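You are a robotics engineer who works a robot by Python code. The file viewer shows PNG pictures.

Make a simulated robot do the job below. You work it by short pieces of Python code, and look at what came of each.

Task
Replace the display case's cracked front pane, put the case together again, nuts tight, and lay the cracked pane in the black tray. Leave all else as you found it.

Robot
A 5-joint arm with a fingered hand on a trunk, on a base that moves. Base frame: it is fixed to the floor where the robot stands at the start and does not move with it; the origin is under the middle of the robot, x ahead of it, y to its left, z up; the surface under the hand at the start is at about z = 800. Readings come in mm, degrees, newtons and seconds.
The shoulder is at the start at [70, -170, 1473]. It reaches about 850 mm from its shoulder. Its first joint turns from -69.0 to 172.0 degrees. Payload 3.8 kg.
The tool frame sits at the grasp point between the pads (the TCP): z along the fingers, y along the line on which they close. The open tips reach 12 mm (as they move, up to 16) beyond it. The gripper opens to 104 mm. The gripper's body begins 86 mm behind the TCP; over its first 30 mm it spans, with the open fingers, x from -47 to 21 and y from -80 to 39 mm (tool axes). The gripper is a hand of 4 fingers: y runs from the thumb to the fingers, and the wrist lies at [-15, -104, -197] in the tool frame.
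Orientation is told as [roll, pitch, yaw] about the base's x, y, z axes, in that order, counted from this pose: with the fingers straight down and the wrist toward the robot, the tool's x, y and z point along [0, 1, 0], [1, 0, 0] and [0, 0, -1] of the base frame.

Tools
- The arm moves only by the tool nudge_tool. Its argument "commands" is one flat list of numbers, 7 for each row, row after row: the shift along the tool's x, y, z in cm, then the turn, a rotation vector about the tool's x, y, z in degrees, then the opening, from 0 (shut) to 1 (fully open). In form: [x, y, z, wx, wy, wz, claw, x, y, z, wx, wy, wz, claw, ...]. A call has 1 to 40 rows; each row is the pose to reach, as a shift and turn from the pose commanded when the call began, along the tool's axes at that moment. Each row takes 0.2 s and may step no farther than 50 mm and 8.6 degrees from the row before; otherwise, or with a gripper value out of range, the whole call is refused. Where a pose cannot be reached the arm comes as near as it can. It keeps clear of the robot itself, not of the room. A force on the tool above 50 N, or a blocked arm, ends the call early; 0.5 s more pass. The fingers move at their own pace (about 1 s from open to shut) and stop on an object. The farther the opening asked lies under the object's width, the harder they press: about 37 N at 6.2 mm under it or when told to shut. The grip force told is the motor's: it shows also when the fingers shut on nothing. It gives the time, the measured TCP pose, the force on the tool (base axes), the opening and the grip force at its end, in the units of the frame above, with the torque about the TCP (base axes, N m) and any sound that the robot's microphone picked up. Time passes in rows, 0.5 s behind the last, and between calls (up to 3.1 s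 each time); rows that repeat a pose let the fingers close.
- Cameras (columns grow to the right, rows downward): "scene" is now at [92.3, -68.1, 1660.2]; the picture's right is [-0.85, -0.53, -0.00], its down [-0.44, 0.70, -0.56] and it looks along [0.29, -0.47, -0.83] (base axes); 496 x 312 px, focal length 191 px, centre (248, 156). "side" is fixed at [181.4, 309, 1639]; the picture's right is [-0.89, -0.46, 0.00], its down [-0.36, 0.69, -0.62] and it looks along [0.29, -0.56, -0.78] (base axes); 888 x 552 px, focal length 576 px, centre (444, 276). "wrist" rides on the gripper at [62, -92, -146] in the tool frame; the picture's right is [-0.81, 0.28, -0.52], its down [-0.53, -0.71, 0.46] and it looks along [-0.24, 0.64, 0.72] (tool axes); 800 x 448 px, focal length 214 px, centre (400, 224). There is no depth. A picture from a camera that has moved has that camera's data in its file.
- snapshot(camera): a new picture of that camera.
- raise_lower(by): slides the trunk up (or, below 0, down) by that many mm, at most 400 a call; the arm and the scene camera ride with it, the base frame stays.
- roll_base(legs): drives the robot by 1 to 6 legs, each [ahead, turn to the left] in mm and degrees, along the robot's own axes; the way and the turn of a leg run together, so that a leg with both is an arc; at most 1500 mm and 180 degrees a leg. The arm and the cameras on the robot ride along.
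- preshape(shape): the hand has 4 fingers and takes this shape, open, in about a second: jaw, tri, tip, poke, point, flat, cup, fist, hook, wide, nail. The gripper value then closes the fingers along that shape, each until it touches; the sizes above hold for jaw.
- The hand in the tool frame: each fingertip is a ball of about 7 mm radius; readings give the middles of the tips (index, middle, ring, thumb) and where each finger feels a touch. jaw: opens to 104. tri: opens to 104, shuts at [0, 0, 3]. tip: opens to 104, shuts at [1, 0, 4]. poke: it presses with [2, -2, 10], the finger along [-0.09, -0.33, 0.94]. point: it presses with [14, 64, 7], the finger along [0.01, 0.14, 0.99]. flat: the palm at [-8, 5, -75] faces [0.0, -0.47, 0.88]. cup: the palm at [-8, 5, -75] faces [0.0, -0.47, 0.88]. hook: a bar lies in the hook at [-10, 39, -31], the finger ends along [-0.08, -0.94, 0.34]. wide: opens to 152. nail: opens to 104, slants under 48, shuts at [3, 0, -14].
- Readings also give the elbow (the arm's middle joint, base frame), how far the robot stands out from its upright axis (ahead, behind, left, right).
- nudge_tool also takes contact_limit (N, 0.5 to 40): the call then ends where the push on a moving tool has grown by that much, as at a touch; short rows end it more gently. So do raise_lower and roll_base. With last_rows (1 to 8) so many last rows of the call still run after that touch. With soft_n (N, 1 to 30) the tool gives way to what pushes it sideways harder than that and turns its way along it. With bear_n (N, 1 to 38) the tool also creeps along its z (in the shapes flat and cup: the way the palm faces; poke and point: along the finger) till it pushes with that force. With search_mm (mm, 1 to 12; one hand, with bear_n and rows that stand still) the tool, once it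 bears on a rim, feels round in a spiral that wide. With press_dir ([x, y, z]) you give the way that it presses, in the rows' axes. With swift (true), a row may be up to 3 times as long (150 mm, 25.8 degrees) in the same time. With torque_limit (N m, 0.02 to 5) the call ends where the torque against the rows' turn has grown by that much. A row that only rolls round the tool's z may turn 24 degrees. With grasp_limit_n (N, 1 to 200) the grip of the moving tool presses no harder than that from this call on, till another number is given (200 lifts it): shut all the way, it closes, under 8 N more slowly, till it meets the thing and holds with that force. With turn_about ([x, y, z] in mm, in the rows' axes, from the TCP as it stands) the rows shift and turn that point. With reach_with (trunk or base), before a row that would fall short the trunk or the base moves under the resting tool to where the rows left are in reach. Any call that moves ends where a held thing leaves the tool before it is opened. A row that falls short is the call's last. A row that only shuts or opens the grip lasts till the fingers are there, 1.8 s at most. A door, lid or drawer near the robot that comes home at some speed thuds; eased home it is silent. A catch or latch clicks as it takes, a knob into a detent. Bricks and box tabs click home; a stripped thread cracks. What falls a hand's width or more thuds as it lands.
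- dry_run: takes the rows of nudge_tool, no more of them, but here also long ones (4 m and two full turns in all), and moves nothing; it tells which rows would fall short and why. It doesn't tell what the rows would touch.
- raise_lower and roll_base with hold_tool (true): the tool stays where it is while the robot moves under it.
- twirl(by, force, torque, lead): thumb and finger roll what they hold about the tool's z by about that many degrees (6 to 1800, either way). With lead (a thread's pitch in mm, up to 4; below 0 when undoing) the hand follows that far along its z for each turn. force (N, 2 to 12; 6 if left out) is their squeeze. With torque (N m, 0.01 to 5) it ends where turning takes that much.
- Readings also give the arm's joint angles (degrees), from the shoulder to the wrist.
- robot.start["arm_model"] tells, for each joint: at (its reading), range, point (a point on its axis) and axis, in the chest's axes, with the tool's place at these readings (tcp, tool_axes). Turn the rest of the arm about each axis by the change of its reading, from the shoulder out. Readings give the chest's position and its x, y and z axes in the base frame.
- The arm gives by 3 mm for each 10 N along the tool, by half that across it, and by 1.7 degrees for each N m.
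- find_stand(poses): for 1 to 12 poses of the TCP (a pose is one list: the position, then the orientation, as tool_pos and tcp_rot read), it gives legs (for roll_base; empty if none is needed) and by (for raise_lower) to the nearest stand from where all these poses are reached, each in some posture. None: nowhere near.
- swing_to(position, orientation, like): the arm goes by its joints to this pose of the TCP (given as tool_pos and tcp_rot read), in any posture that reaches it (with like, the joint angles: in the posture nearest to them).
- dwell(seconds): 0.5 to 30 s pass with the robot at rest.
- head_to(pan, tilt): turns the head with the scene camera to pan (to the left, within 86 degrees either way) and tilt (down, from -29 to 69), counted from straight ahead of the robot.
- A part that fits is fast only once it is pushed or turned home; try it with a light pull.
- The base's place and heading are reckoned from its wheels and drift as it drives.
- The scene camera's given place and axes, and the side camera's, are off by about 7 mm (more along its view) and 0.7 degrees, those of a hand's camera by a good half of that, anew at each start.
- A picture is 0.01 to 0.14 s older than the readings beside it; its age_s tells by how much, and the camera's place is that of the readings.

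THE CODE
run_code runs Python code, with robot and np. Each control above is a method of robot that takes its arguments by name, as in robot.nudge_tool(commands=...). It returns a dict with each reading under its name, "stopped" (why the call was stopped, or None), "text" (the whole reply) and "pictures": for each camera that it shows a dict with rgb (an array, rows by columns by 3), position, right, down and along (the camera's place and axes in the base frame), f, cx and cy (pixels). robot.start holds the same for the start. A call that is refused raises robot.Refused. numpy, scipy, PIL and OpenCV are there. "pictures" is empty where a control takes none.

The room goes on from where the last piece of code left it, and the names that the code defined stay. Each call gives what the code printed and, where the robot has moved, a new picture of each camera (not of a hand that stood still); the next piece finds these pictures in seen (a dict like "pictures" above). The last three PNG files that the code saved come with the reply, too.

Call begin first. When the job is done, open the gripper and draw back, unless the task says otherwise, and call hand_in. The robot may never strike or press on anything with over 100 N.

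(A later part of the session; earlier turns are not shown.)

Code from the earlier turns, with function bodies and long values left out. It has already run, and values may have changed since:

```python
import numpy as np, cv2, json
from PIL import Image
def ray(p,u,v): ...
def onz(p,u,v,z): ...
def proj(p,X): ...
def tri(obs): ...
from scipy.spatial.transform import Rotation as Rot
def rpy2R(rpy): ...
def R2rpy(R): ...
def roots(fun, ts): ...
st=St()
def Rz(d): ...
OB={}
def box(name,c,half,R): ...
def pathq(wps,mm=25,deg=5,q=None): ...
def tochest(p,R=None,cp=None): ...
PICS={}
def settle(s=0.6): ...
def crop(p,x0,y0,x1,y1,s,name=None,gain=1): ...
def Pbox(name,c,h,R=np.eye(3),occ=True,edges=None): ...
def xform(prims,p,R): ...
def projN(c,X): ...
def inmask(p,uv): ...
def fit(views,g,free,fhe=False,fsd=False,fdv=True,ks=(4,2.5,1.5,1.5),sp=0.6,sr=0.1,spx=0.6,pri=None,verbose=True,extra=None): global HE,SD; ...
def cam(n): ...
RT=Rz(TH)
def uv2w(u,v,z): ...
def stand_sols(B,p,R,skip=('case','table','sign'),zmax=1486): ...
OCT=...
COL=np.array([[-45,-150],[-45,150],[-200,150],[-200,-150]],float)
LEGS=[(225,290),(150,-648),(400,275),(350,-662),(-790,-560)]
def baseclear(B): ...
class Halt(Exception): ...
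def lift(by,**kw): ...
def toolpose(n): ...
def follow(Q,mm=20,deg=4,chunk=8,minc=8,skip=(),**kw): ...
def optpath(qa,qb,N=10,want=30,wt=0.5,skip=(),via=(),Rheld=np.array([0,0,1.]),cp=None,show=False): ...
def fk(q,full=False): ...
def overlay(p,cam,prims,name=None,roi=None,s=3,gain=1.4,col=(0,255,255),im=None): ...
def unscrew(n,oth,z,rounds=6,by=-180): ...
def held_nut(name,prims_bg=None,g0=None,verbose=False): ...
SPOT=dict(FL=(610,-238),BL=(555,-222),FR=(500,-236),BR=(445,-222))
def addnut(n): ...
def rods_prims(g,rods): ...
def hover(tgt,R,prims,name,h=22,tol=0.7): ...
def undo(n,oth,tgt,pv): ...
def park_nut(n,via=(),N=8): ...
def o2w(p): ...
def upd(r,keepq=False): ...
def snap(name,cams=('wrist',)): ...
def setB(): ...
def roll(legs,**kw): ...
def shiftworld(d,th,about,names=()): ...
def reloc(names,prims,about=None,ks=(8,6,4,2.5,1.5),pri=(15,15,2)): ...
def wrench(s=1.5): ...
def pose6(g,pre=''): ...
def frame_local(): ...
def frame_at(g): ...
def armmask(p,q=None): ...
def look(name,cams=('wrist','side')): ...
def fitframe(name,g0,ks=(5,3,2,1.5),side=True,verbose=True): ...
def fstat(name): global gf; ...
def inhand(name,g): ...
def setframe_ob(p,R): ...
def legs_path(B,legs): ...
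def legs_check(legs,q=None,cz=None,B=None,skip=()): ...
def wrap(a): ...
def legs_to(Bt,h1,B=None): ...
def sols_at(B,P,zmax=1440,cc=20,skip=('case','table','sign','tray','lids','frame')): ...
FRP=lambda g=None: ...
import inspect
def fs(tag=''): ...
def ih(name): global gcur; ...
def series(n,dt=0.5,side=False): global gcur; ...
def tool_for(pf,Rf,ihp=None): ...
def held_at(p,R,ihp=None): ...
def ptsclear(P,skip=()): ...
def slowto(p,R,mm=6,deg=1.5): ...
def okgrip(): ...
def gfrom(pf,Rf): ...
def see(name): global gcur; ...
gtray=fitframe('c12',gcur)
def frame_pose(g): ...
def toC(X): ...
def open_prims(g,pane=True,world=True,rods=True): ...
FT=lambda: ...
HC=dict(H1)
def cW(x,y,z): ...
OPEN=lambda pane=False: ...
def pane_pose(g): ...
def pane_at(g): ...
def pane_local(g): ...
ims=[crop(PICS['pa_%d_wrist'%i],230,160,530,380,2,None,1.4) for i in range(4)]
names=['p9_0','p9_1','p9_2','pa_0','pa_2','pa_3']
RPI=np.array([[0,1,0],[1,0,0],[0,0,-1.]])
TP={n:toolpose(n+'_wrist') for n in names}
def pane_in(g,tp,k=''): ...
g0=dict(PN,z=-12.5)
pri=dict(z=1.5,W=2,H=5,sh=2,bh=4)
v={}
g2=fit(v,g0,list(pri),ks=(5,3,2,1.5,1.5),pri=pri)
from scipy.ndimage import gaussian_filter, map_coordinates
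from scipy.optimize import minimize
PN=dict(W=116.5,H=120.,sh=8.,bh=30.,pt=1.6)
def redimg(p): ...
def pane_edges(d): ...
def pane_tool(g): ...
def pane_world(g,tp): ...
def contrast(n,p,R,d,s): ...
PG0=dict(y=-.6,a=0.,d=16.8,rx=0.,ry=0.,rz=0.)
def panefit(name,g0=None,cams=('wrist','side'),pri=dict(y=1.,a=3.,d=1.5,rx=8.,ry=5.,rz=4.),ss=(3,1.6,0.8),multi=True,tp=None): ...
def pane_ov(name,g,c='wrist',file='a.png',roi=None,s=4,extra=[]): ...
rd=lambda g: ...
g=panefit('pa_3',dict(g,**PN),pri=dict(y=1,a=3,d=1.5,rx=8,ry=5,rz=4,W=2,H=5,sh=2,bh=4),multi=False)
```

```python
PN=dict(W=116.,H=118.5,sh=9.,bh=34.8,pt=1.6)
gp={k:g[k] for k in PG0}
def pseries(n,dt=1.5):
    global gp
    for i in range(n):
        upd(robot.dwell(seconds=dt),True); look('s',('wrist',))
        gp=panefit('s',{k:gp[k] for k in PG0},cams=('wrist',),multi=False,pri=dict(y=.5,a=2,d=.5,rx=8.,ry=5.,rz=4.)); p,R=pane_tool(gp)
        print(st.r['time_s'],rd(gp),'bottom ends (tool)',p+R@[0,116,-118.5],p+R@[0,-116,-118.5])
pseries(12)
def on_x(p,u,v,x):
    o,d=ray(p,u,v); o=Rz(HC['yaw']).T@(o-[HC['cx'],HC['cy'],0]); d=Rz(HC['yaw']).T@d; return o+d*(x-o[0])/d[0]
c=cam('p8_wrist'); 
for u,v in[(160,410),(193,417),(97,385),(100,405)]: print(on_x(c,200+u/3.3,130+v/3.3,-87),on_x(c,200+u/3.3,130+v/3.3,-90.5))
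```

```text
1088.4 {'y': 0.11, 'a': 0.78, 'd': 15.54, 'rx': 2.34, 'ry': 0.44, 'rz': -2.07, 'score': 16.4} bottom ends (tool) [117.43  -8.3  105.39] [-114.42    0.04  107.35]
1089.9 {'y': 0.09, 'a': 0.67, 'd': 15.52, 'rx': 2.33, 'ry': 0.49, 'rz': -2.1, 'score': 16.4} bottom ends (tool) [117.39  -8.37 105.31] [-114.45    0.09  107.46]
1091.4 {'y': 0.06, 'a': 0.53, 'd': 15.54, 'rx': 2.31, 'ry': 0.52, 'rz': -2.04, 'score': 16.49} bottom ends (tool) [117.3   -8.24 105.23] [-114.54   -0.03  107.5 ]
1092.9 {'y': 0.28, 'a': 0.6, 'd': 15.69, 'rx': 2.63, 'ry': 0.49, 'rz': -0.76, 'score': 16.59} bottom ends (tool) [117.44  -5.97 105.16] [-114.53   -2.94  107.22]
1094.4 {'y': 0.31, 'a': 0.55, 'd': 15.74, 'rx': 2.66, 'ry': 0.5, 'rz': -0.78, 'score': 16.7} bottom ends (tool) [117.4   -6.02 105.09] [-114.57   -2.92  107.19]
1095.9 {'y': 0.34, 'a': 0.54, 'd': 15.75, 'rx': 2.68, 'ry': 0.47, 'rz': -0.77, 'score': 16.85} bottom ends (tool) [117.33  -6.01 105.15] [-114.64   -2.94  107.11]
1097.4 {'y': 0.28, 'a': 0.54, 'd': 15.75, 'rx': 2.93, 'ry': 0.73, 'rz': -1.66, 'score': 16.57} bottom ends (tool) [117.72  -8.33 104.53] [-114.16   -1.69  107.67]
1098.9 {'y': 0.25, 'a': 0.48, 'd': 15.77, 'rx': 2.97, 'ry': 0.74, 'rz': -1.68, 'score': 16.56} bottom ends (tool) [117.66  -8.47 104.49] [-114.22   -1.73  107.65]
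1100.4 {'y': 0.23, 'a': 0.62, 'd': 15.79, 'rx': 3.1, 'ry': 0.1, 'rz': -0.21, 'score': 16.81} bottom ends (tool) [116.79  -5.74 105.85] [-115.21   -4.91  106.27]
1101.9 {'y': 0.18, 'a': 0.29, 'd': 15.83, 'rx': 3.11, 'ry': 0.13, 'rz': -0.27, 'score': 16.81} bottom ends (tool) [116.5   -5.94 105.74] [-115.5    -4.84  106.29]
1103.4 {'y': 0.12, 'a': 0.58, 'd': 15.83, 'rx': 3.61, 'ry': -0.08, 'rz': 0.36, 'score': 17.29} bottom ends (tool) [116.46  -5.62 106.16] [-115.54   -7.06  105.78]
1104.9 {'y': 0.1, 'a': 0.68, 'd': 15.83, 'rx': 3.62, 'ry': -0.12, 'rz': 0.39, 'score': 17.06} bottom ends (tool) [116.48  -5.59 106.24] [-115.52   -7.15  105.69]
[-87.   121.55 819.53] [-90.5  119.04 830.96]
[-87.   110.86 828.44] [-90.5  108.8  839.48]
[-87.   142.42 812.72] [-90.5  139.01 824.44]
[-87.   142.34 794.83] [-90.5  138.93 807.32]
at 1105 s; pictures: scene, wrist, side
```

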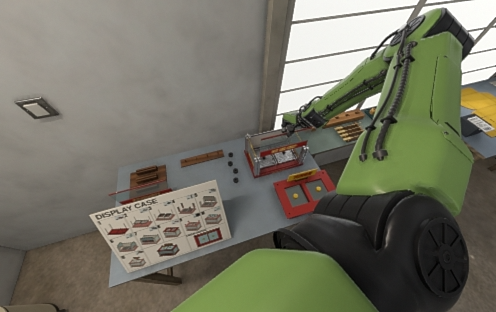

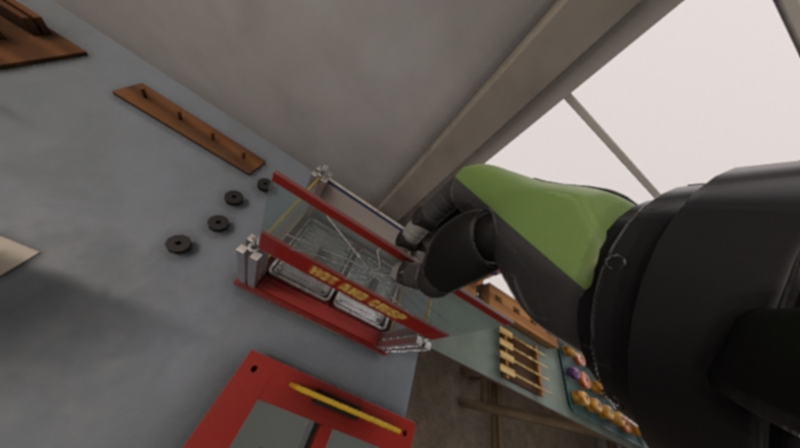

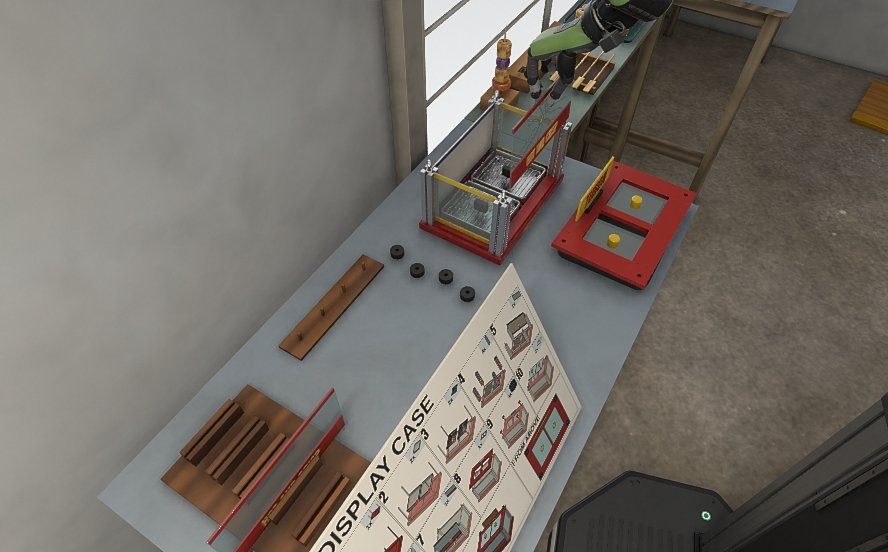

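```python
for k in('sheet','sheetback','sheetbase','newpane','rack','pegs','wall','table'): print(k,OB[k][0],OB[k][1],np.round(R2rpy(OB[k][2]@rpy2R([0,0,0])),1))
Rr=rpy2R([0,0,-3.5]); P2s=np.array([491.5,170,916]); P4s=P2s+Rz(-3.5)@[100,0,0]
import time; t0=time.time(); res=[]
for hd_ in (-15,0,15,30,45,60,75,90):
    for x in (-150,-75,0,50):
        for y in range(100,701,100):
            B=np.array([x,y,hd_],float)
            if baseclear(B)<40: continue
            a=[o for o in stand_sols(B,P2s,Rr,skip=('newpane','rack'),zmax=1400) if o[3]>20 and o[2][0]>0]
            if not a: continue
            b=[o for o in stand_sols(B,P4s,Rr,skip=('newpane','rack'),zmax=1400) if o[3]>20 and o[2][0]>0]
            if b: print(B,baseclear(B),[(o[0],o[1],round(o[2][0]),o[2][2],o[3]) for o in a],[(o[0],o[1],round(o[2][0])) for o in b])
print(time.time()-t0)
```

```text
sheet [262.1   59.97 935.  ] [  3. 211. 150.] [ 0.  27.9 -4.2]
sheetback [309.97  56.45 870.  ] [ 50. 170.  70.] [ 0.   0.  -4.2]
sheetbase [286.18  60.2  805.  ] [ 94. 211.   2.] [ 0.   0.  -4.2]
newpane [491.27 169.98 870.5 ] [  3.5 117.5  60.5] [ 0.   0.  -4.2]
rack [544.66 166.56 820.5 ] [123.   88.   17.5] [ 0.   0.  -4.2]
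pegs [ 630.38 -134.03  814.  ] [ 25.5 124.5  11. ] [ 0.   0.  -4.2]
wall [ 787.88  -57.86 1200.  ] [  50. 2000. 1200.] [ 0.   0.  -4.2]
table [ 420.19 -190.29  771.5 ] [283.  521.   31.5] [ 0.   0.  -4.2]
[  0. 600.   0.] 79 [(1272, [-54, 121, 101, -13, 124], 20, 'fore', 180)] [(1199, [-55, 137, 83, 4, 140], 92)]
[  0. 700.   0.] 133 [(1263, [-54, 114, 82, 5, 117], 20, 'fore', 253)] [(1150, [-55, 130, 63, 24, 133], 71)]
[ 50. 600.   0.] 44 [(1303, [-54, 111, 106, -19, 114], 20, 'fore', 200)] [(1239, [-55, 129, 93, -5, 132], 94)]
[ 50. 700.   0.] 98 [(1304, [-54, 105, 87, 1, 108], 20, 'fore', 273)] [(1213, [-54, 123, 74, 13, 125], 87)]
[-75. 600.  15.] 101 [(1315, [-58, 107, 86, -7, 122], 20, 'fore', 249)] [(1236, [-61, 122, 67, 10, 138], 86)]
[-75. 700.  15.] 157 [(1290, [-57, 102, 66, 13, 117], 20, 'fore', 310)] [(1153, [-60, 118, 42, 35, 134], 53)]
[  0. 700.  15.] 118 [(1355, [-54, 89, 73, 6, 104], 20, 'fore', 336)] [(1261, [-58, 106, 61, 17, 121], 85), (825, [117, 53, 28, -105, -37], 18)]
[ 50. 700.  15.] 104 [(1396, [-52, 80, 74, 5, 94], 20, 'fore', 350)] [(1310, [-56, 98, 68, 11, 113], 92)]
[-75. 600.  30.] 82 [(1395, [-54, 80, 74, -3, 108], 20, 'fore', 333)] [(1307, [-61, 99, 61, 9, 127], 89), (830, [111, 60, 42, -109, -31], 8)]
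[-75. 700.  30.] 168 [(1360, [-54, 80, 52, 18, 107], 20, 'fore', 372)] [(1228, [-60, 97, 36, 35, 125], 63)]
[-150.  600.   45.] 147 [(1393, [-54, 73, 50, 12, 112], 20, 'fore', 377)] [(1255, [-63, 89, 32, 31, 131], 63)]
[-75. 700.  45.] 165 [(1396, [-48, 62, 26, 33, 101], 20, 'fore', 395)] [(1226, [-58, 80, 13, 50, 121], 44)]
[  0. 700.  60.] 86 [(1390, [147, 134, 28, -69, -88], 20, 'fore', 323)] [(1083, [125, 114, 41, -95, -60], 44)]
[-75. 600.  75.] 108 [(1385, [151, 137, 41, -71, -80], 19, 'fore', 301)] [(1262, [132, 127, 25, -68, -62], 42), (1118, [125, 121, 42, -89, -54], 18)]
[  0. 600.  75.] 55 [(1354, [158, 140, 64, -89, -85], 15, 'fore', 240)] [(1363, [146, 135, 35, -68, -76], 70), (1053, [126, 123, 63, -109, -56], 60)]
4.4441001415252686
at 1105 s; pictures: none, as the robot has not moved
```

```python
print(OCT,COL,LEGS)
r=robot.head_to(pan=75,tilt=45); upd(r,True); snap('hl',('scene',)); fs()
crop(PICS['hl_scene'],0,0,496,312,2.5,'a.png')
r=robot.head_to(pan=25,tilt=45); upd(r,True); snap('hm',('scene',)); fs()
crop(PICS['hm_scene'],0,0,496,312,2.5,'b.png')
```

```text
[[ 272. -110.]
 [ 272.  110.]
 [ 112.  272.]
 [ 100.  309.]
 [-100.  309.]
 [-112.  272.]
 [-272.  110.]
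 [-272. -110.]
 [-112. -272.]
 [-100. -309.]
 [ 100. -309.]
 [ 112. -272.]] [[ -45. -150.]
 [ -45.  150.]
 [-200.  150.]
 [-200. -150.]] [(225, 290), (150, -648), (400, 275), (350, -662), (-790, -560)]
 t 1107.2 z 1082.2 F [-0.4, 0.3, -0.6] M [0.0, 0.01, -0.02] w 0.0 gf 8.0 tips [[8.0, 6.1, 4.1], [-9.8, 5.9, 3.8], [-24.3, -3.7, -66.7], [0.0, -8.1, 2.9]] ['touch: [[8.2, -0.3, 4.1], [-8.7, 1.1, 3.2], -, [0.3, -1.7, 3.4]]']
 t 1108.8 z 1082.2 F [-0.6, 1.1, -0.9] M [0.03, 0.01, 0.03] w 0.0 gf 8.1 tips [[8.0, 6.1, 4.1], [-9.8, 5.9, 3.8], [-24.3, -3.7, -66.7], [0.0, -8.1, 2.9]] ['touch: [[7.4, -0.2, 3.4], [-9.0, 1.0, 2.4], -, [0.6, -2.0, 2.1]]']
at 1109 s; pictures: scene, wrist, side, a.png, b.png
```

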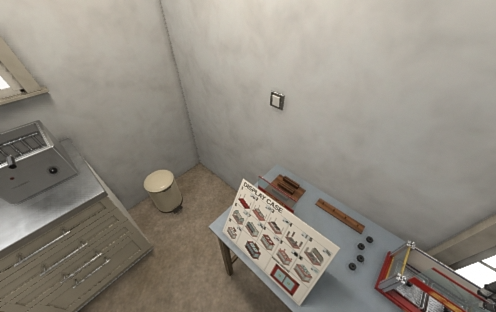

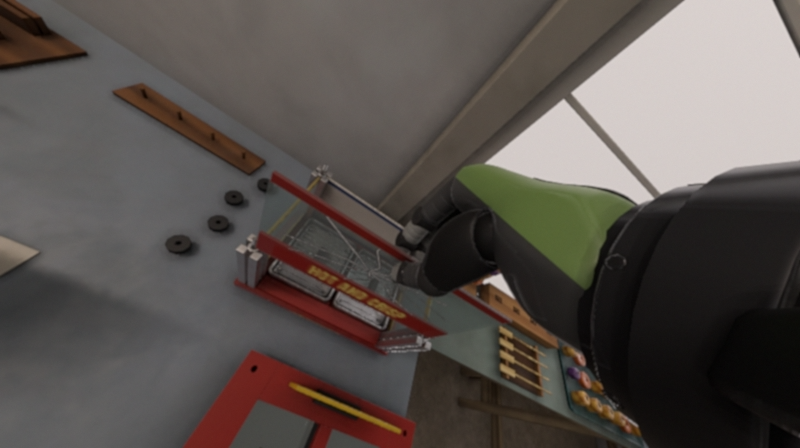

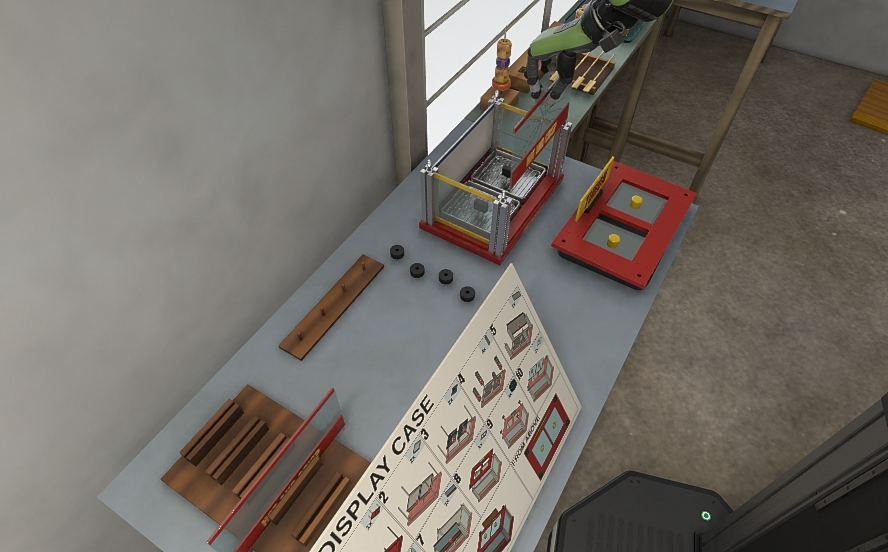

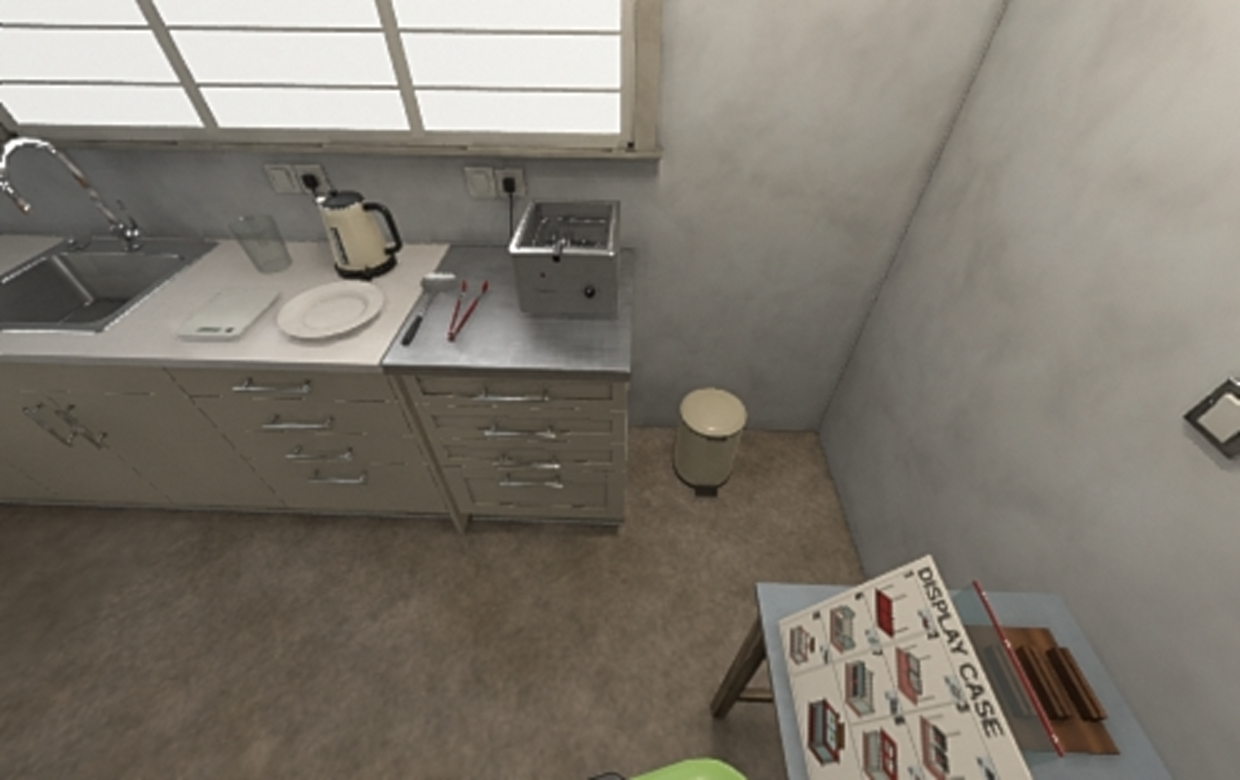

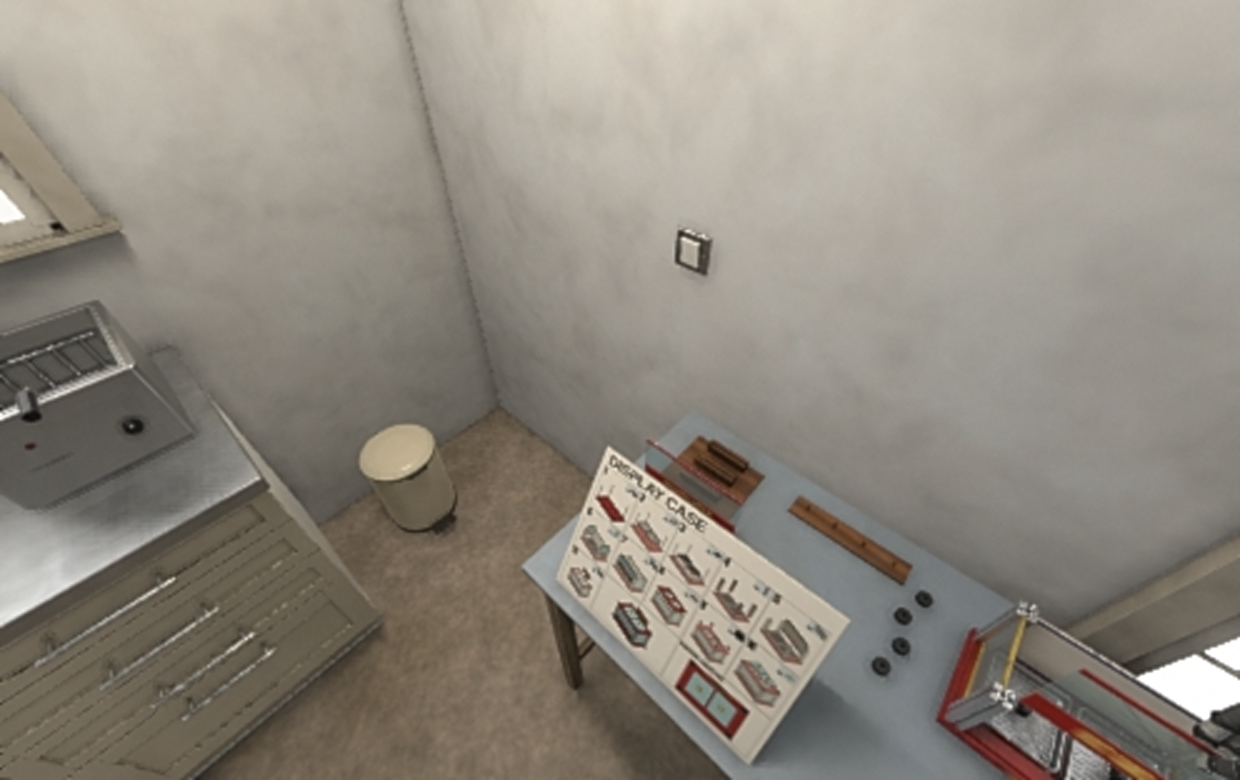

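```python
c=PICS['hl_scene']
for nm,u,v in[('cab R',624,527),('cab post',462,532),('cab mid',300,513),('cab L',5,503),('pedal',706,496),('tableleg',718,716),('corner',820,434)]:
    print(nm,onz(c,u/2.5,v/2.5,0))
print(tri([(PICS['hl_scene'],631/2.5,371/2.5),(PICS['hm_scene'],265/2.5,483/2.5)]))
for z in (860,900): print(z,onz(c,631/2.5,371/2.5,z),onz(c,384/2.5,366/2.5,z),onz(c,2,354/2.5,z))
for hd_ in (0,5,10,15,20,25):
    for x in (-140,-100,-60,-20):
        for y in (500,540,580):
            B=np.array([x,y,hd_],float)
            if baseclear(B)<35: continue
            a=[o for o in stand_sols(B,P2s,Rr,skip=('newpane','rack'),zmax=1400) if o[3]>20 and o[2][0]>0]
            b=[o for o in stand_sols(B,P4s,Rr,skip=('newpane','rack'),zmax=1400) if o[3]>20 and o[2][0]>0]
            if a: print(B,baseclear(B),[(o[0],o[1],round(o[2][0]),o[3]) for o in a],[(o[0],o[1],round(o[2][0])) for o in b])
```

```text
cab R [-51.77 908.81   0.  ]
cab post [-674.03  906.26    0.  ]
cab mid [-1332.09  1008.01     0.  ]
cab L [-2540.06  1089.41     0.  ]
pedal [ 287.16 1037.69    0.  ]
tableleg [204.31 285.93   0.  ]
corner [ 858.08 1348.25   -0.  ]
(array([-38.61, 908.02, 814.86]), [array([-0.1,  0.6]), array([-0.4, -0.7])])
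860 [-40.49 865.27 860.  ] [-672.34  903.09  860.  ] [-1685.08   980.55   860.  ]
900 [-43.13 821.92 900.  ] [-644.22  857.9   900.  ] [-1607.65   931.59   900.  ]
[-140.  580.    0.] 165 [(1168, [-56, 144, 78, 8, 147], 20, 204)] []
[-100.  540.    0.] 108 [(1211, [-56, 144, 92, -6, 147], 20, 164)] []
[-100.  580.    0.] 136 [(1205, [-56, 139, 87, 0, 142], 20, 180)] []
[-60. 540.   0.] 80 [(1235, [-55, 139, 100, -13, 142], 20, 146)] []
[-60. 580.   0.] 108 [(1234, [-55, 134, 95, -8, 137], 20, 166)] []
[-20. 540.   0.] 51 [(1255, [-55, 133, 107, -20, 136], 20, 139)] []
[-20. 580.   0.] 79 [(1259, [-55, 127, 101, -14, 130], 20, 163)] [(1186, [-56, 141, 82, 5, 144], 90)]
[-140.  540.    5.] 142 [(1223, [-60, 140, 84, -2, 148], 20, 197)] []
[-140.  580.    5.] 167 [(1212, [-59, 136, 79, 4, 143], 20, 212)] []
[-100.  500.    5.] 85 [(1252, [-60, 141, 97, -15, 148], 20, 170)] []
[-100.  540.    5.] 111 [(1248, [-59, 136, 92, -10, 143], 20, 179)] []
[-100.  580.    5.] 136 [(1243, [-58, 131, 87, -4, 138], 20, 196)] [(1143, [-60, 143, 61, 20, 150], 69)]
[-60. 500.   5.] 55 [(1268, [-59, 136, 104, -22, 143], 20, 154)] []
[-60. 540.   5.] 80 [(1268, [-58, 130, 100, -16, 137], 20, 168)] [(1206, [-60, 142, 79, 3, 149], 91)]
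[-60. 580.   5.] 106 [(1268, [-57, 125, 94, -10, 132], 20, 189)] [(1191, [-59, 138, 73, 9, 145], 85)]
[-20. 540.   5.] 49 [(1286, [-57, 123, 106, -22, 130], 20, 166)] [(1235, [-59, 137, 88, -5, 144], 94)]
[-20. 580.   5.] 75 [(1291, [-56, 118, 100, -16, 124], 20, 191)] [(1227, [-58, 133, 82, 1, 140], 94)]
[-140.  500.   10.] 121 [(1263, [-63, 137, 88, -10, 149], 20, 202)] []
[-140.  540.   10.] 144 [(1255, [-61, 132, 84, -5, 143], 20, 210)] []
[-140.  580.   10.] 166 [(1245, [-60, 128, 79, 1, 139], 20, 225)] [(1124, [-63, 139, 48, 29, 151], 53)]
[-100.  500.   10.] 88 [(1280, [-61, 132, 97, -18, 144], 20, 185)] []
[-100.  540.   10.] 111 [(1277, [-60, 127, 92, -12, 138], 20, 197)] [(1207, [-63, 138, 69, 9, 150], 85)]
[-100.  580.   10.] 133 [(1273, [-59, 122, 86, -6, 133], 20, 215)] [(1187, [-62, 135, 63, 15, 146], 78)]
[-60. 500.  10.] 55 [(1293, [-60, 126, 104, -24, 138], 20, 174)] [(1251, [-63, 139, 83, -6, 150], 94)]
[-60. 540.  10.] 78 [(1296, [-59, 120, 99, -18, 131], 20, 191)] [(1240, [-62, 134, 79, 0, 145], 94)]
[-60. 580.  10.] 101 [(1297, [-58, 115, 93, -12, 127], 20, 213)] [(1227, [-61, 130, 74, 6, 141], 89)]
[-20. 540.  10.] 45 [(1313, [-57, 112, 105, -23, 124], 20, 194)] [(1266, [-60, 129, 88, -8, 140], 94)]
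[-20. 580.  10.] 64 [(1320, [-56, 108, 98, -17, 119], 20, 220)] [(1259, [-59, 124, 82, -2, 136], 94)]
[-140.  500.   15.] 122 [(1287, [-63, 129, 88, -13, 145], 20, 215)] []
[-140.  540.   15.] 142 [(1281, [-62, 124, 84, -7, 139], 20, 225)] []
[-140.  580.   15.] 161 [(1273, [-61, 119, 78, -1, 135], 20, 242)] []
[-100.  500.   15.] 88 [(1303, [-62, 123, 96, -19, 139], 20, 202)] []
[-100.  540.   15.] 107 [(1302, [-60, 118, 91, -14, 133], 20, 217)] [(1237, [-64, 130, 70, 6, 146], 89)]
[-100.  580.   15.] 121 [(1300, [-59, 113, 85, -7, 129], 20, 236)] [(1220, [-63, 127, 64, 12, 143], 83)]
[-60. 500.  15.] 53 [(1316, [-60, 116, 103, -25, 132], 20, 195)] [(1276, [-64, 130, 84, -8, 146], 94)]
[-60. 540.  15.] 73 [(1321, [-59, 110, 97, -19, 126], 20, 215)] [(1267, [-62, 126, 79, -3, 141], 94)]
[-60. 580.  15.] 82 [(1324, [-58, 106, 91, -12, 121], 20, 239)] [(1257, [-61, 122, 73, 4, 137], 92)]
[-20. 540.  15.] 38 [(1340, [-57, 102, 102, -24, 117], 20, 223)] [(1291, [-61, 120, 87, -10, 136], 94)]
[-20. 580.  15.] 43 [(1348, [-56, 98, 95, -16, 113], 20, 250)] [(1286, [-60, 116, 81, -3, 131], 94)]
[-140.  500.   20.] 120 [(1308, [-64, 120, 88, -14, 140], 20, 229)] []
[-140.  540.   20.] 137 [(1304, [-62, 115, 83, -8, 135], 20, 243)] []
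[-140.  580.   20.] 141 [(1298, [-61, 111, 77, -2, 131], 20, 261)] []
[-100.  500.   20.] 84 [(1324, [-62, 114, 95, -20, 134], 20, 220)] []
[-100.  540.   20.] 97 [(1326, [-60, 108, 89, -14, 128], 20, 238)] []
[-100.  580.   20.] 102 [(1325, [-59, 104, 83, -7, 124], 20, 260)] [(1246, [-63, 119, 63, 11, 139], 85)]
[-60. 500.  20.] 48 [(1339, [-59, 106, 101, -26, 126], 20, 219)] []
[-60. 540.  20.] 58 [(1347, [-58, 100, 95, -19, 120], 20, 242)] [(1291, [-63, 117, 78, -4, 137], 94)]
[-60. 580.  20.] 64 [(1351, [-57, 97, 88, -12, 116], 20, 267)] [(1282, [-62, 114, 72, 3, 133], 93)]
[-140.  500.   25.] 116 [(1328, [-63, 111, 87, -15, 135], 20, 246)] []
[-140.  540.   25.] 116 [(1326, [-61, 106, 81, -8, 130], 20, 262)] []
[-140.  580.   25.] 125 [(1322, [-60, 103, 75, -2, 127], 20, 282)] []
[-100.  500.   25.] 78 [(1346, [-61, 104, 93, -20, 128], 20, 242)] []
[-100.  540.   25.] 76 [(1350, [-59, 99, 87, -14, 123], 20, 262)] []
[-100.  580.   25.] 88 [(1350, [-58, 95, 80, -7, 119], 20, 285)] [(1270, [-63, 111, 62, 10, 136], 87)]
[-60. 500.  25.] 39 [(1364, [-58, 95, 98, -25, 119], 20, 245)] [(1318, [-64, 113, 82, -10, 138], 94)]
[-60. 540.  25.] 37 [(1374, [-57, 90, 91, -18, 114], 20, 271)] [(1313, [-62, 109, 77, -4, 133], 94)]
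[-60. 580.  25.] 54 [(1379, [-56, 87, 84, -11, 110], 20, 297)] [(1305, [-61, 105, 70, 2, 129], 94)]
at 1109 s; pictures: none, as the robot has not moved
```

```python
box('counter',[-1045,908+73+300,410],[1000,300,410],RT); box('fryer',[-180,1230,940],[140,180,130],RT)
_bc0=baseclear
def baseclear(B):
    R=Rz(B[2])[:2,:2]; poly=OCT@R.T+np.array(B[:2]); loc=(poly-[-45,905])@RT[:2,:2]
    dc=min(np.hypot(max(x,0),y) if y<0 else -y for x,y in loc)
    return round(min(_bc0(B),dc))
BR=np.array([-35,550,8.]); print(baseclear(BR))
print(stand_sols(BR,P2s,Rr,skip=('newpane','rack')),stand_sols(BR,P4s,Rr,skip=('newpane','rack')))
cpR=np.array([BR[0],BR[1],1486.]); cRR=Rz(BR[2])
for z in (1190,1215,1240):
  for dx in (0,-30):
    p=np.array([P4s[0]+dx,P4s[1],z])
    rs=roots(lambda t:tochest(p,rpy2R([0,0,t]),cpR,cRR),np.arange(-180,181,4.))
    print(z,dx,[(round(t,1),np.round(q).tolist()) for t,q in rs if q[1]>60])
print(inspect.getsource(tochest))
```

```text
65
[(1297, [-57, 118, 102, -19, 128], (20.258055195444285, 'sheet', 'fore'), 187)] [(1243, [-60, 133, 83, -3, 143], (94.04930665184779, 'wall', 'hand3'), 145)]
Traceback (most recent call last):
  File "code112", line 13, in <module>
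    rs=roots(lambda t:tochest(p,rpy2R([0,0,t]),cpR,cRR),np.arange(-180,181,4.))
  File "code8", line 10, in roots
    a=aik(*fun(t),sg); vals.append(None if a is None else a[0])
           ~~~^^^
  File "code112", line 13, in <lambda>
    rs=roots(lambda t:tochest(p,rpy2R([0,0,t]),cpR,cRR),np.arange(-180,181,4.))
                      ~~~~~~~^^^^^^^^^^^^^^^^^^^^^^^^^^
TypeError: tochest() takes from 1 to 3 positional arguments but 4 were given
at 1109 s; pictures: none, as the robot has not moved
```

```python
def yaw_sols(B,p,cz,tilt=np.eye(3)):
    cR=Rz(B[2]); cp=np.array([B[0],B[1],cz])
    return [(t,q) for t,q in roots(lambda t:(cR.T@(p-cp),cR.T@tilt@rpy2R([0,0,t])),np.arange(-180,181,4.)) if q[1]>60 and q[0]<0]
for z in (1190,1215,1240):
  for dx in (0,-30):
    p=np.array([P4s[0]+dx,P4s[1],z])
    print(z,dx,[(round(t,1),np.round(q).tolist()) for t,q in yaw_sols(BR,p,1486.)])
```

```text
1190 0 [(4.8, [-55.0, 130.0, 83.0, 5.0, 133.0])]
1190 -30 [(15.7, [-50.0, 124.0, 86.0, 10.0, 118.0])]
1215 0 [(12.1, [-51.0, 129.0, 81.0, 12.0, 126.0])]
1215 -30 [(25.6, [-47.0, 123.0, 82.0, 21.0, 110.0])]
1240 0 [(19.3, [-48.0, 128.0, 78.0, 20.0, 119.0])]
1240 -30 [(33.9, [-45.0, 124.0, 78.0, 30.0, 104.0])]
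at 1109 s; pictures: none, as the robot has not moved
```

```python
PPTS=np.array([[0,y,z] for y in np.linspace(-116,116,9) for z in (0,-60,-118.5)],float)
def paneclear(q,cp=None,cR=None,g=None,skip=()):
    cp=st.cp if cp is None else cp; cR=st.cR if cR is None else cR
    p,R=fk(q); pp,Rp_=pane_world(g or gp,(cp+cR@p,cR@R)); return ptsclear(pp+PPTS@Rp_.T,skip)
qc=yaw_sols(BR,np.array([P4s[0],P4s[1],1215.]),1486.)[0][1]
lift(20)
Q=optpath(st.q,qc,N=6,want=30,wt=1.0)
print([('%.0f %s'%paneclear(q)) for q in pathq(Q,25,5)])
def route_check(legs,q,cz,B=None,pane=True):
    legs_check(legs,q,cz,B)
    if pane: print('pane',min(paneclear(q,np.array([b[0],b[1],cz]),Rz(b[2])) for b in legs_path(st.B if B is None else B,legs)))
LG=legs_to(BR,-81.); route_check(LG,qc,st.cz)
```

```text
path: rows 12 max tilt 0.1 clear 111.3 ('case', 'hand2') ends 103.5 125.3
['17 case', '25 case', '34 case', '43 case', '53 case', '63 case', '74 case', '85 case', '96 case', '107 case', '119 case', '132 case']
legs [[0.0, -94.3], [-656.0, 0.0], [0.0, 89.0], [215.5, 0.0]] end [-35.0, 550.0, 8.0] arm 93 wall hand3 base 44 chest 275
pane (40.824813528907285, 'sheet')
at 1110 s; pictures: scene, wrist, side
```

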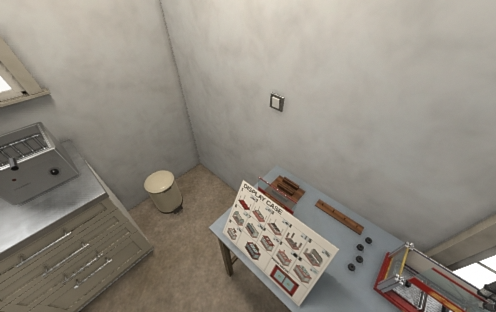

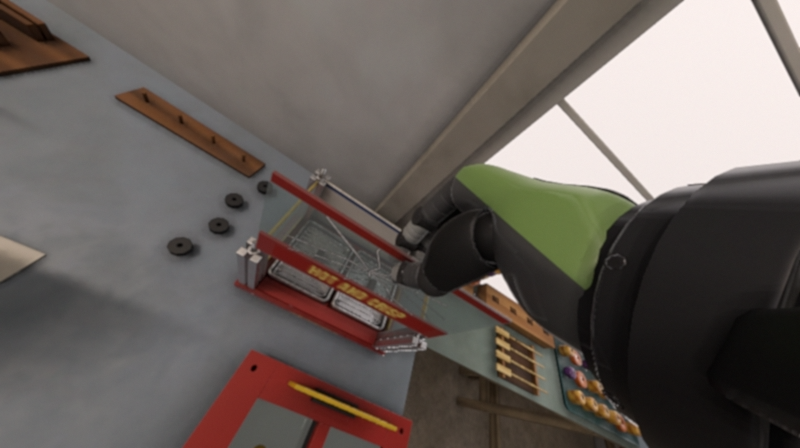

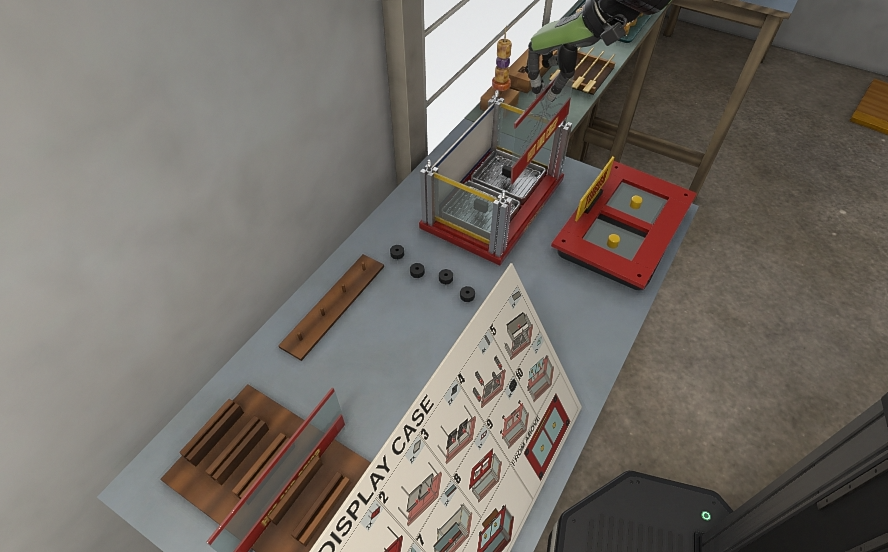

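```python
follow(Q,mm=12,deg=2.5,minc=30); settle(); fs()
def pcheck():
    global gp
    look('s',('wrist',)); gp=panefit('s',{k:gp[k] for k in PG0},cams=('wrist',),pri=dict(y=.5,a=2,d=1,rx=8.,ry=5.,rz=4.)); print(rd(gp))
    if abs(gp['rx'])>12 or abs(gp['ry'])>8 or gp['d']<12: raise Halt('pane moved in the pinch')
pcheck()
r=robot.head_to(pan=0,tilt=50); upd(r,True)
roll(LG[:1]); fs(); pcheck()
roll([[-450,0]]); fs(); pcheck()
```

```text
t 1115.5 z 1214.0 F [0.23, -0.14, -0.92] M [0.01, -0.01, 0.01] w 0.0 gf 8.3 tips [[8.9, 5.2, 4.5], [-9.6, 6.2, 3.7], [-24.3, -3.7, -66.7], [0.5, -7.7, 2.7]] ['touch: [[7.1, -0.4, 4.0], [-9.2, 0.8, 4.0], -, [-0.3, -2.7, 3.7]]']
{'y': 0.02, 'a': 0.41, 'd': 15.62, 'rx': 4.27, 'ry': 0.4, 'rz': -3.09, 'score': 15.85}
base [-147.61, -128.85, -82.12] odo [-144.8, -122.4, -82.7] clear 151
 t 1122.4 z 1214.2 F [0.05, -0.33, -0.96] M [0.0, -0.01, 0.0] w 0.0 gf 8.1 tips [[8.9, 5.2, 4.5], [-9.6, 6.2, 3.7], [-24.3, -3.7, -66.7], [-0.1, -8.0, 1.9]] ['touch: [[9.4, 0.3, 4.5], [-9.0, 0.3, 3.6], -, [0.7, -2.5, 2.9]]']
{'y': -0.03, 'a': 0.63, 'd': 15.82, 'rx': 3.88, 'ry': -0.17, 'rz': -1.59, 'score': 16.46}
base [-206.89, 297.53, -81.8] odo [-205.0, 300.4, -82.3] clear 89
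 t 1126.2 z 1215.5 F [0.05, 0.32, -0.84] M [0.03, 0.0, -0.04] w 0.0 gf 8.2 tips [[8.9, 5.2, 4.5], [-9.6, 6.2, 3.7], [-24.3, -3.7, -66.7], [-0.1, -8.0, 1.9]] ['touch: [[8.9, 1.6, 4.0], [-8.5, 1.3, 2.7], -, [-0.2, -1.9, 2.5]]']
{'y': 0.04, 'a': 0.69, 'd': 15.93, 'rx': 4.17, 'ry': -0.22, 'rz': -1.62, 'score': 16.25}
at 1126 s; pictures: scene, wrist, side
```

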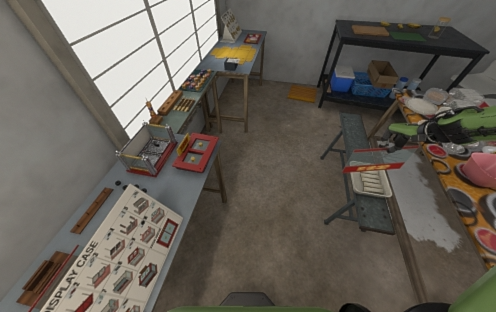

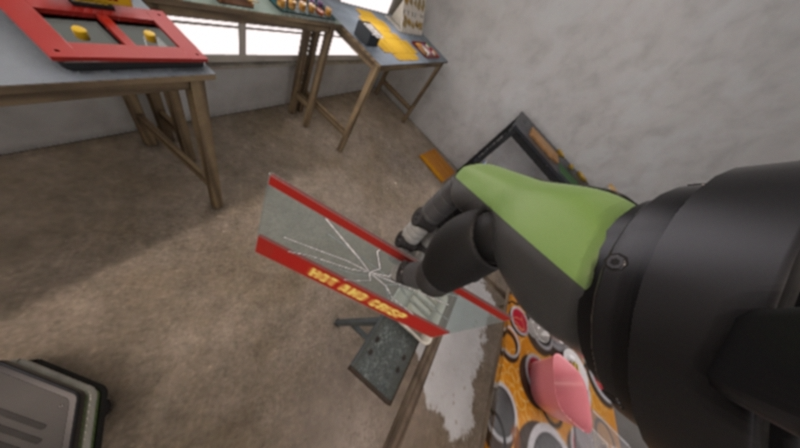

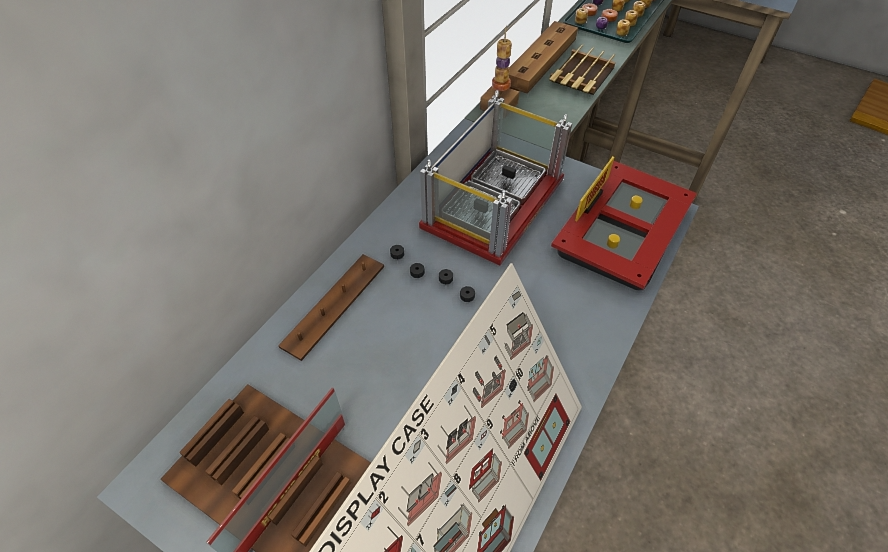

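```python
snap('nv',('scene',)); c=PICS['nv_scene']
LM={'sheetTR':[318.5,-153,1067],'sheetTL':[343,264,1067],'FLrod':cW(-75,125,975),'FRrod':cW(-75,-125,975),'BLrod':cW(75,125,975),'BRrod':cW(75,-125,975)}
pf_,Rf_=frame_pose(gtray)
for a in(-1,1):
    for b in(-1,1): LM['fr%d%d'%(a,b)]=pf_+Rf_@[a*91.5,b*141.4,0]
for n in SPOT: LM[n]=uv2w(*SPOT[n][:2],815)
LM['tabFR']=uv2w(150,-680,802)
def lm_ov(c,roi,s,file):
    im=np.ascontiguousarray(crop(c,*roi,s,None,1.2))
    for k,X in LM.items():
        u,v=proj(c,np.array(X,float)); cv2.circle(im,(int((u-roi[0])*s),int((v-roi[1])*s)),3,(0,255,255),1,cv2.LINE_AA)
    Image.fromarray(im).save(file)
lm_ov(c,(0,100,250,312),5,'a.png')
LG=legs_to(BR,st.B[2]); route_check(LG,st.q,st.cz)
print([ (np.round(b).tolist(),baseclear(b)) for b in legs_path(st.B,LG)][::4])
```

```text
legs [[0.0, 0.0], [-226.1, 0.0], [0.0, 89.8], [206.2, 0.0]] end [-35.0, 550.0, 8.0] arm 93 wall hand3 base 44 chest 291
pane (40.968017618868004, 'sheet')
[([-207.0, 298.0, -82.0], 89), ([-215.0, 357.0, -82.0], 93), ([-224.0, 417.0, -82.0], 120), ([-233.0, 477.0, -82.0], 152), ([-239.0, 521.0, -80.0], 106), ([-239.0, 521.0, -72.0], 103), ([-239.0, 521.0, -63.0], 107), ([-239.0, 521.0, -55.0], 116), ([-239.0, 521.0, -47.0], 102), ([-239.0, 521.0, -39.0], 86), ([-239.0, 521.0, -31.0], 76), ([-239.0, 521.0, -23.0], 72), ([-239.0, 521.0, -14.0], 75), ([-239.0, 521.0, -6.0], 84), ([-239.0, 521.0, 2.0], 79), ([-223.0, 524.0, 8.0], 70), ([-161.0, 532.0, 8.0], 57), ([-98.0, 541.0, 8.0], 44), ([-35.0, 550.0, 8.0], 65)]
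at 1126 s; pictures: a.png
```

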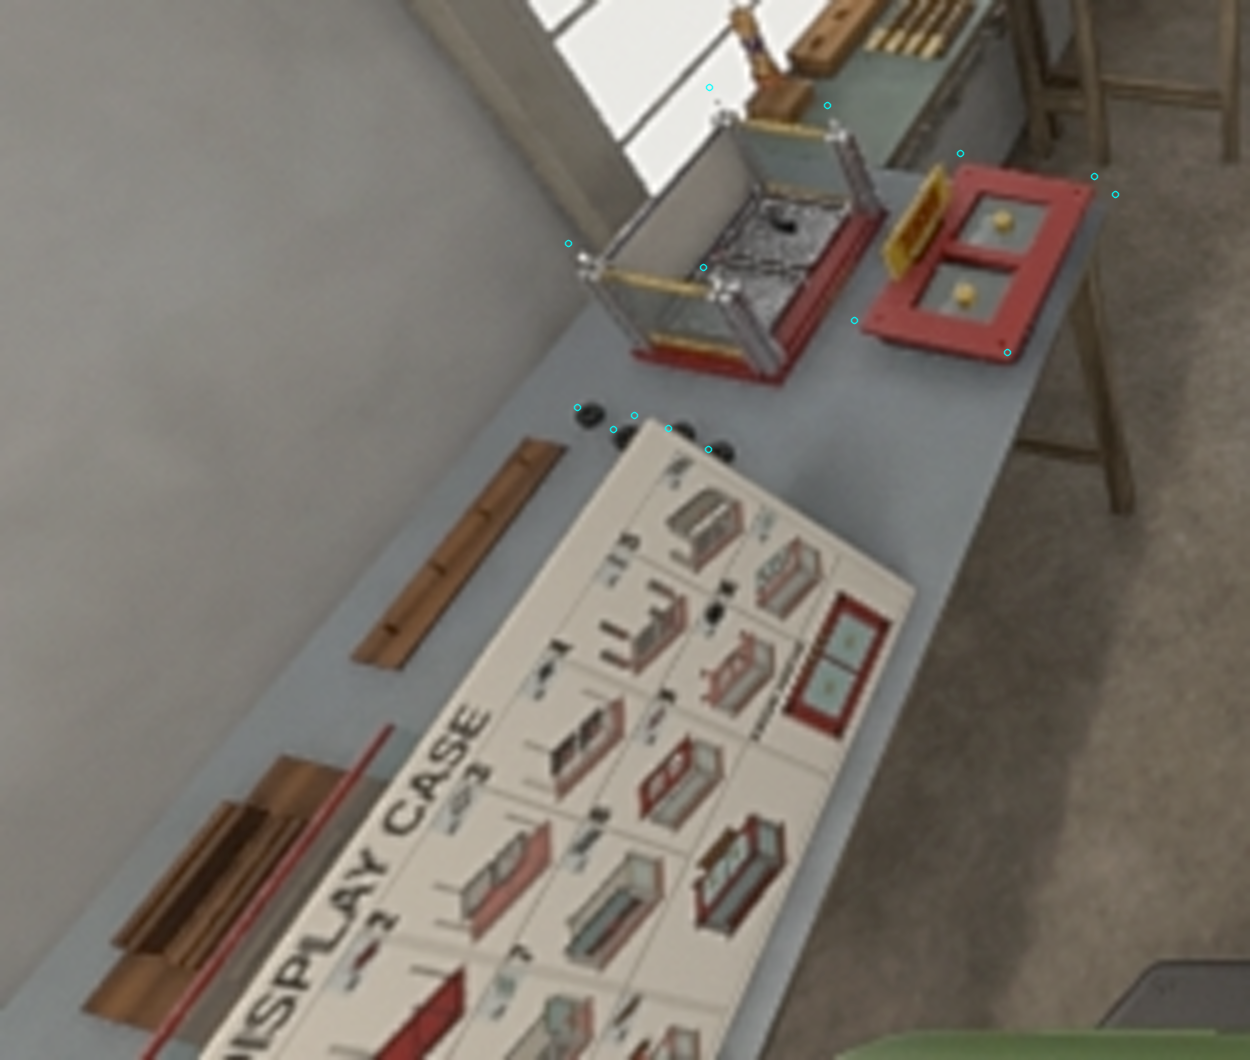

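```python
roll([[-222,0]]); 
roll([[0,wrap(8-st.B[2])]]); fs(); pcheck()
r=robot.head_to(pan=-25,tilt=52); upd(r,True)
look('nv2',('wrist','side','scene'))
lm_ov(PICS['nv2_scene'],(100,0,450,312),3.5,'a.png')
lm_ov(PICS['nv2_wrist'],(0,0,800,448),1.6,'b.png')
```

```text
base [-238.95, 524.05, -81.67] odo [-232.5, 533.1, -82.3] clear 105
base [-238.96, 525.25, 9.61] odo [-233.9, 527.8, 9.2] clear 69
 t 1134.2 z 1215.4 F [0.03, 0.01, -1.11] M [0.01, 0.02, 0.02] w 0.0 gf 7.9 tips [[8.9, 5.2, 4.5], [-9.6, 6.2, 3.7], [-24.3, -3.7, -66.7], [-0.1, -8.0, 1.9]] ['touch: [[9.1, 1.3, 3.6], [-9.6, 1.5, 2.7], -, [0.4, -1.9, 3.5]]']
{'y': 0.21, 'a': 0.01, 'd': 16.36, 'rx': 4.0, 'ry': -0.24, 'rz': -1.53, 'score': 14.42}
at 1135 s; pictures: scene, wrist, side, a.png, b.png
```

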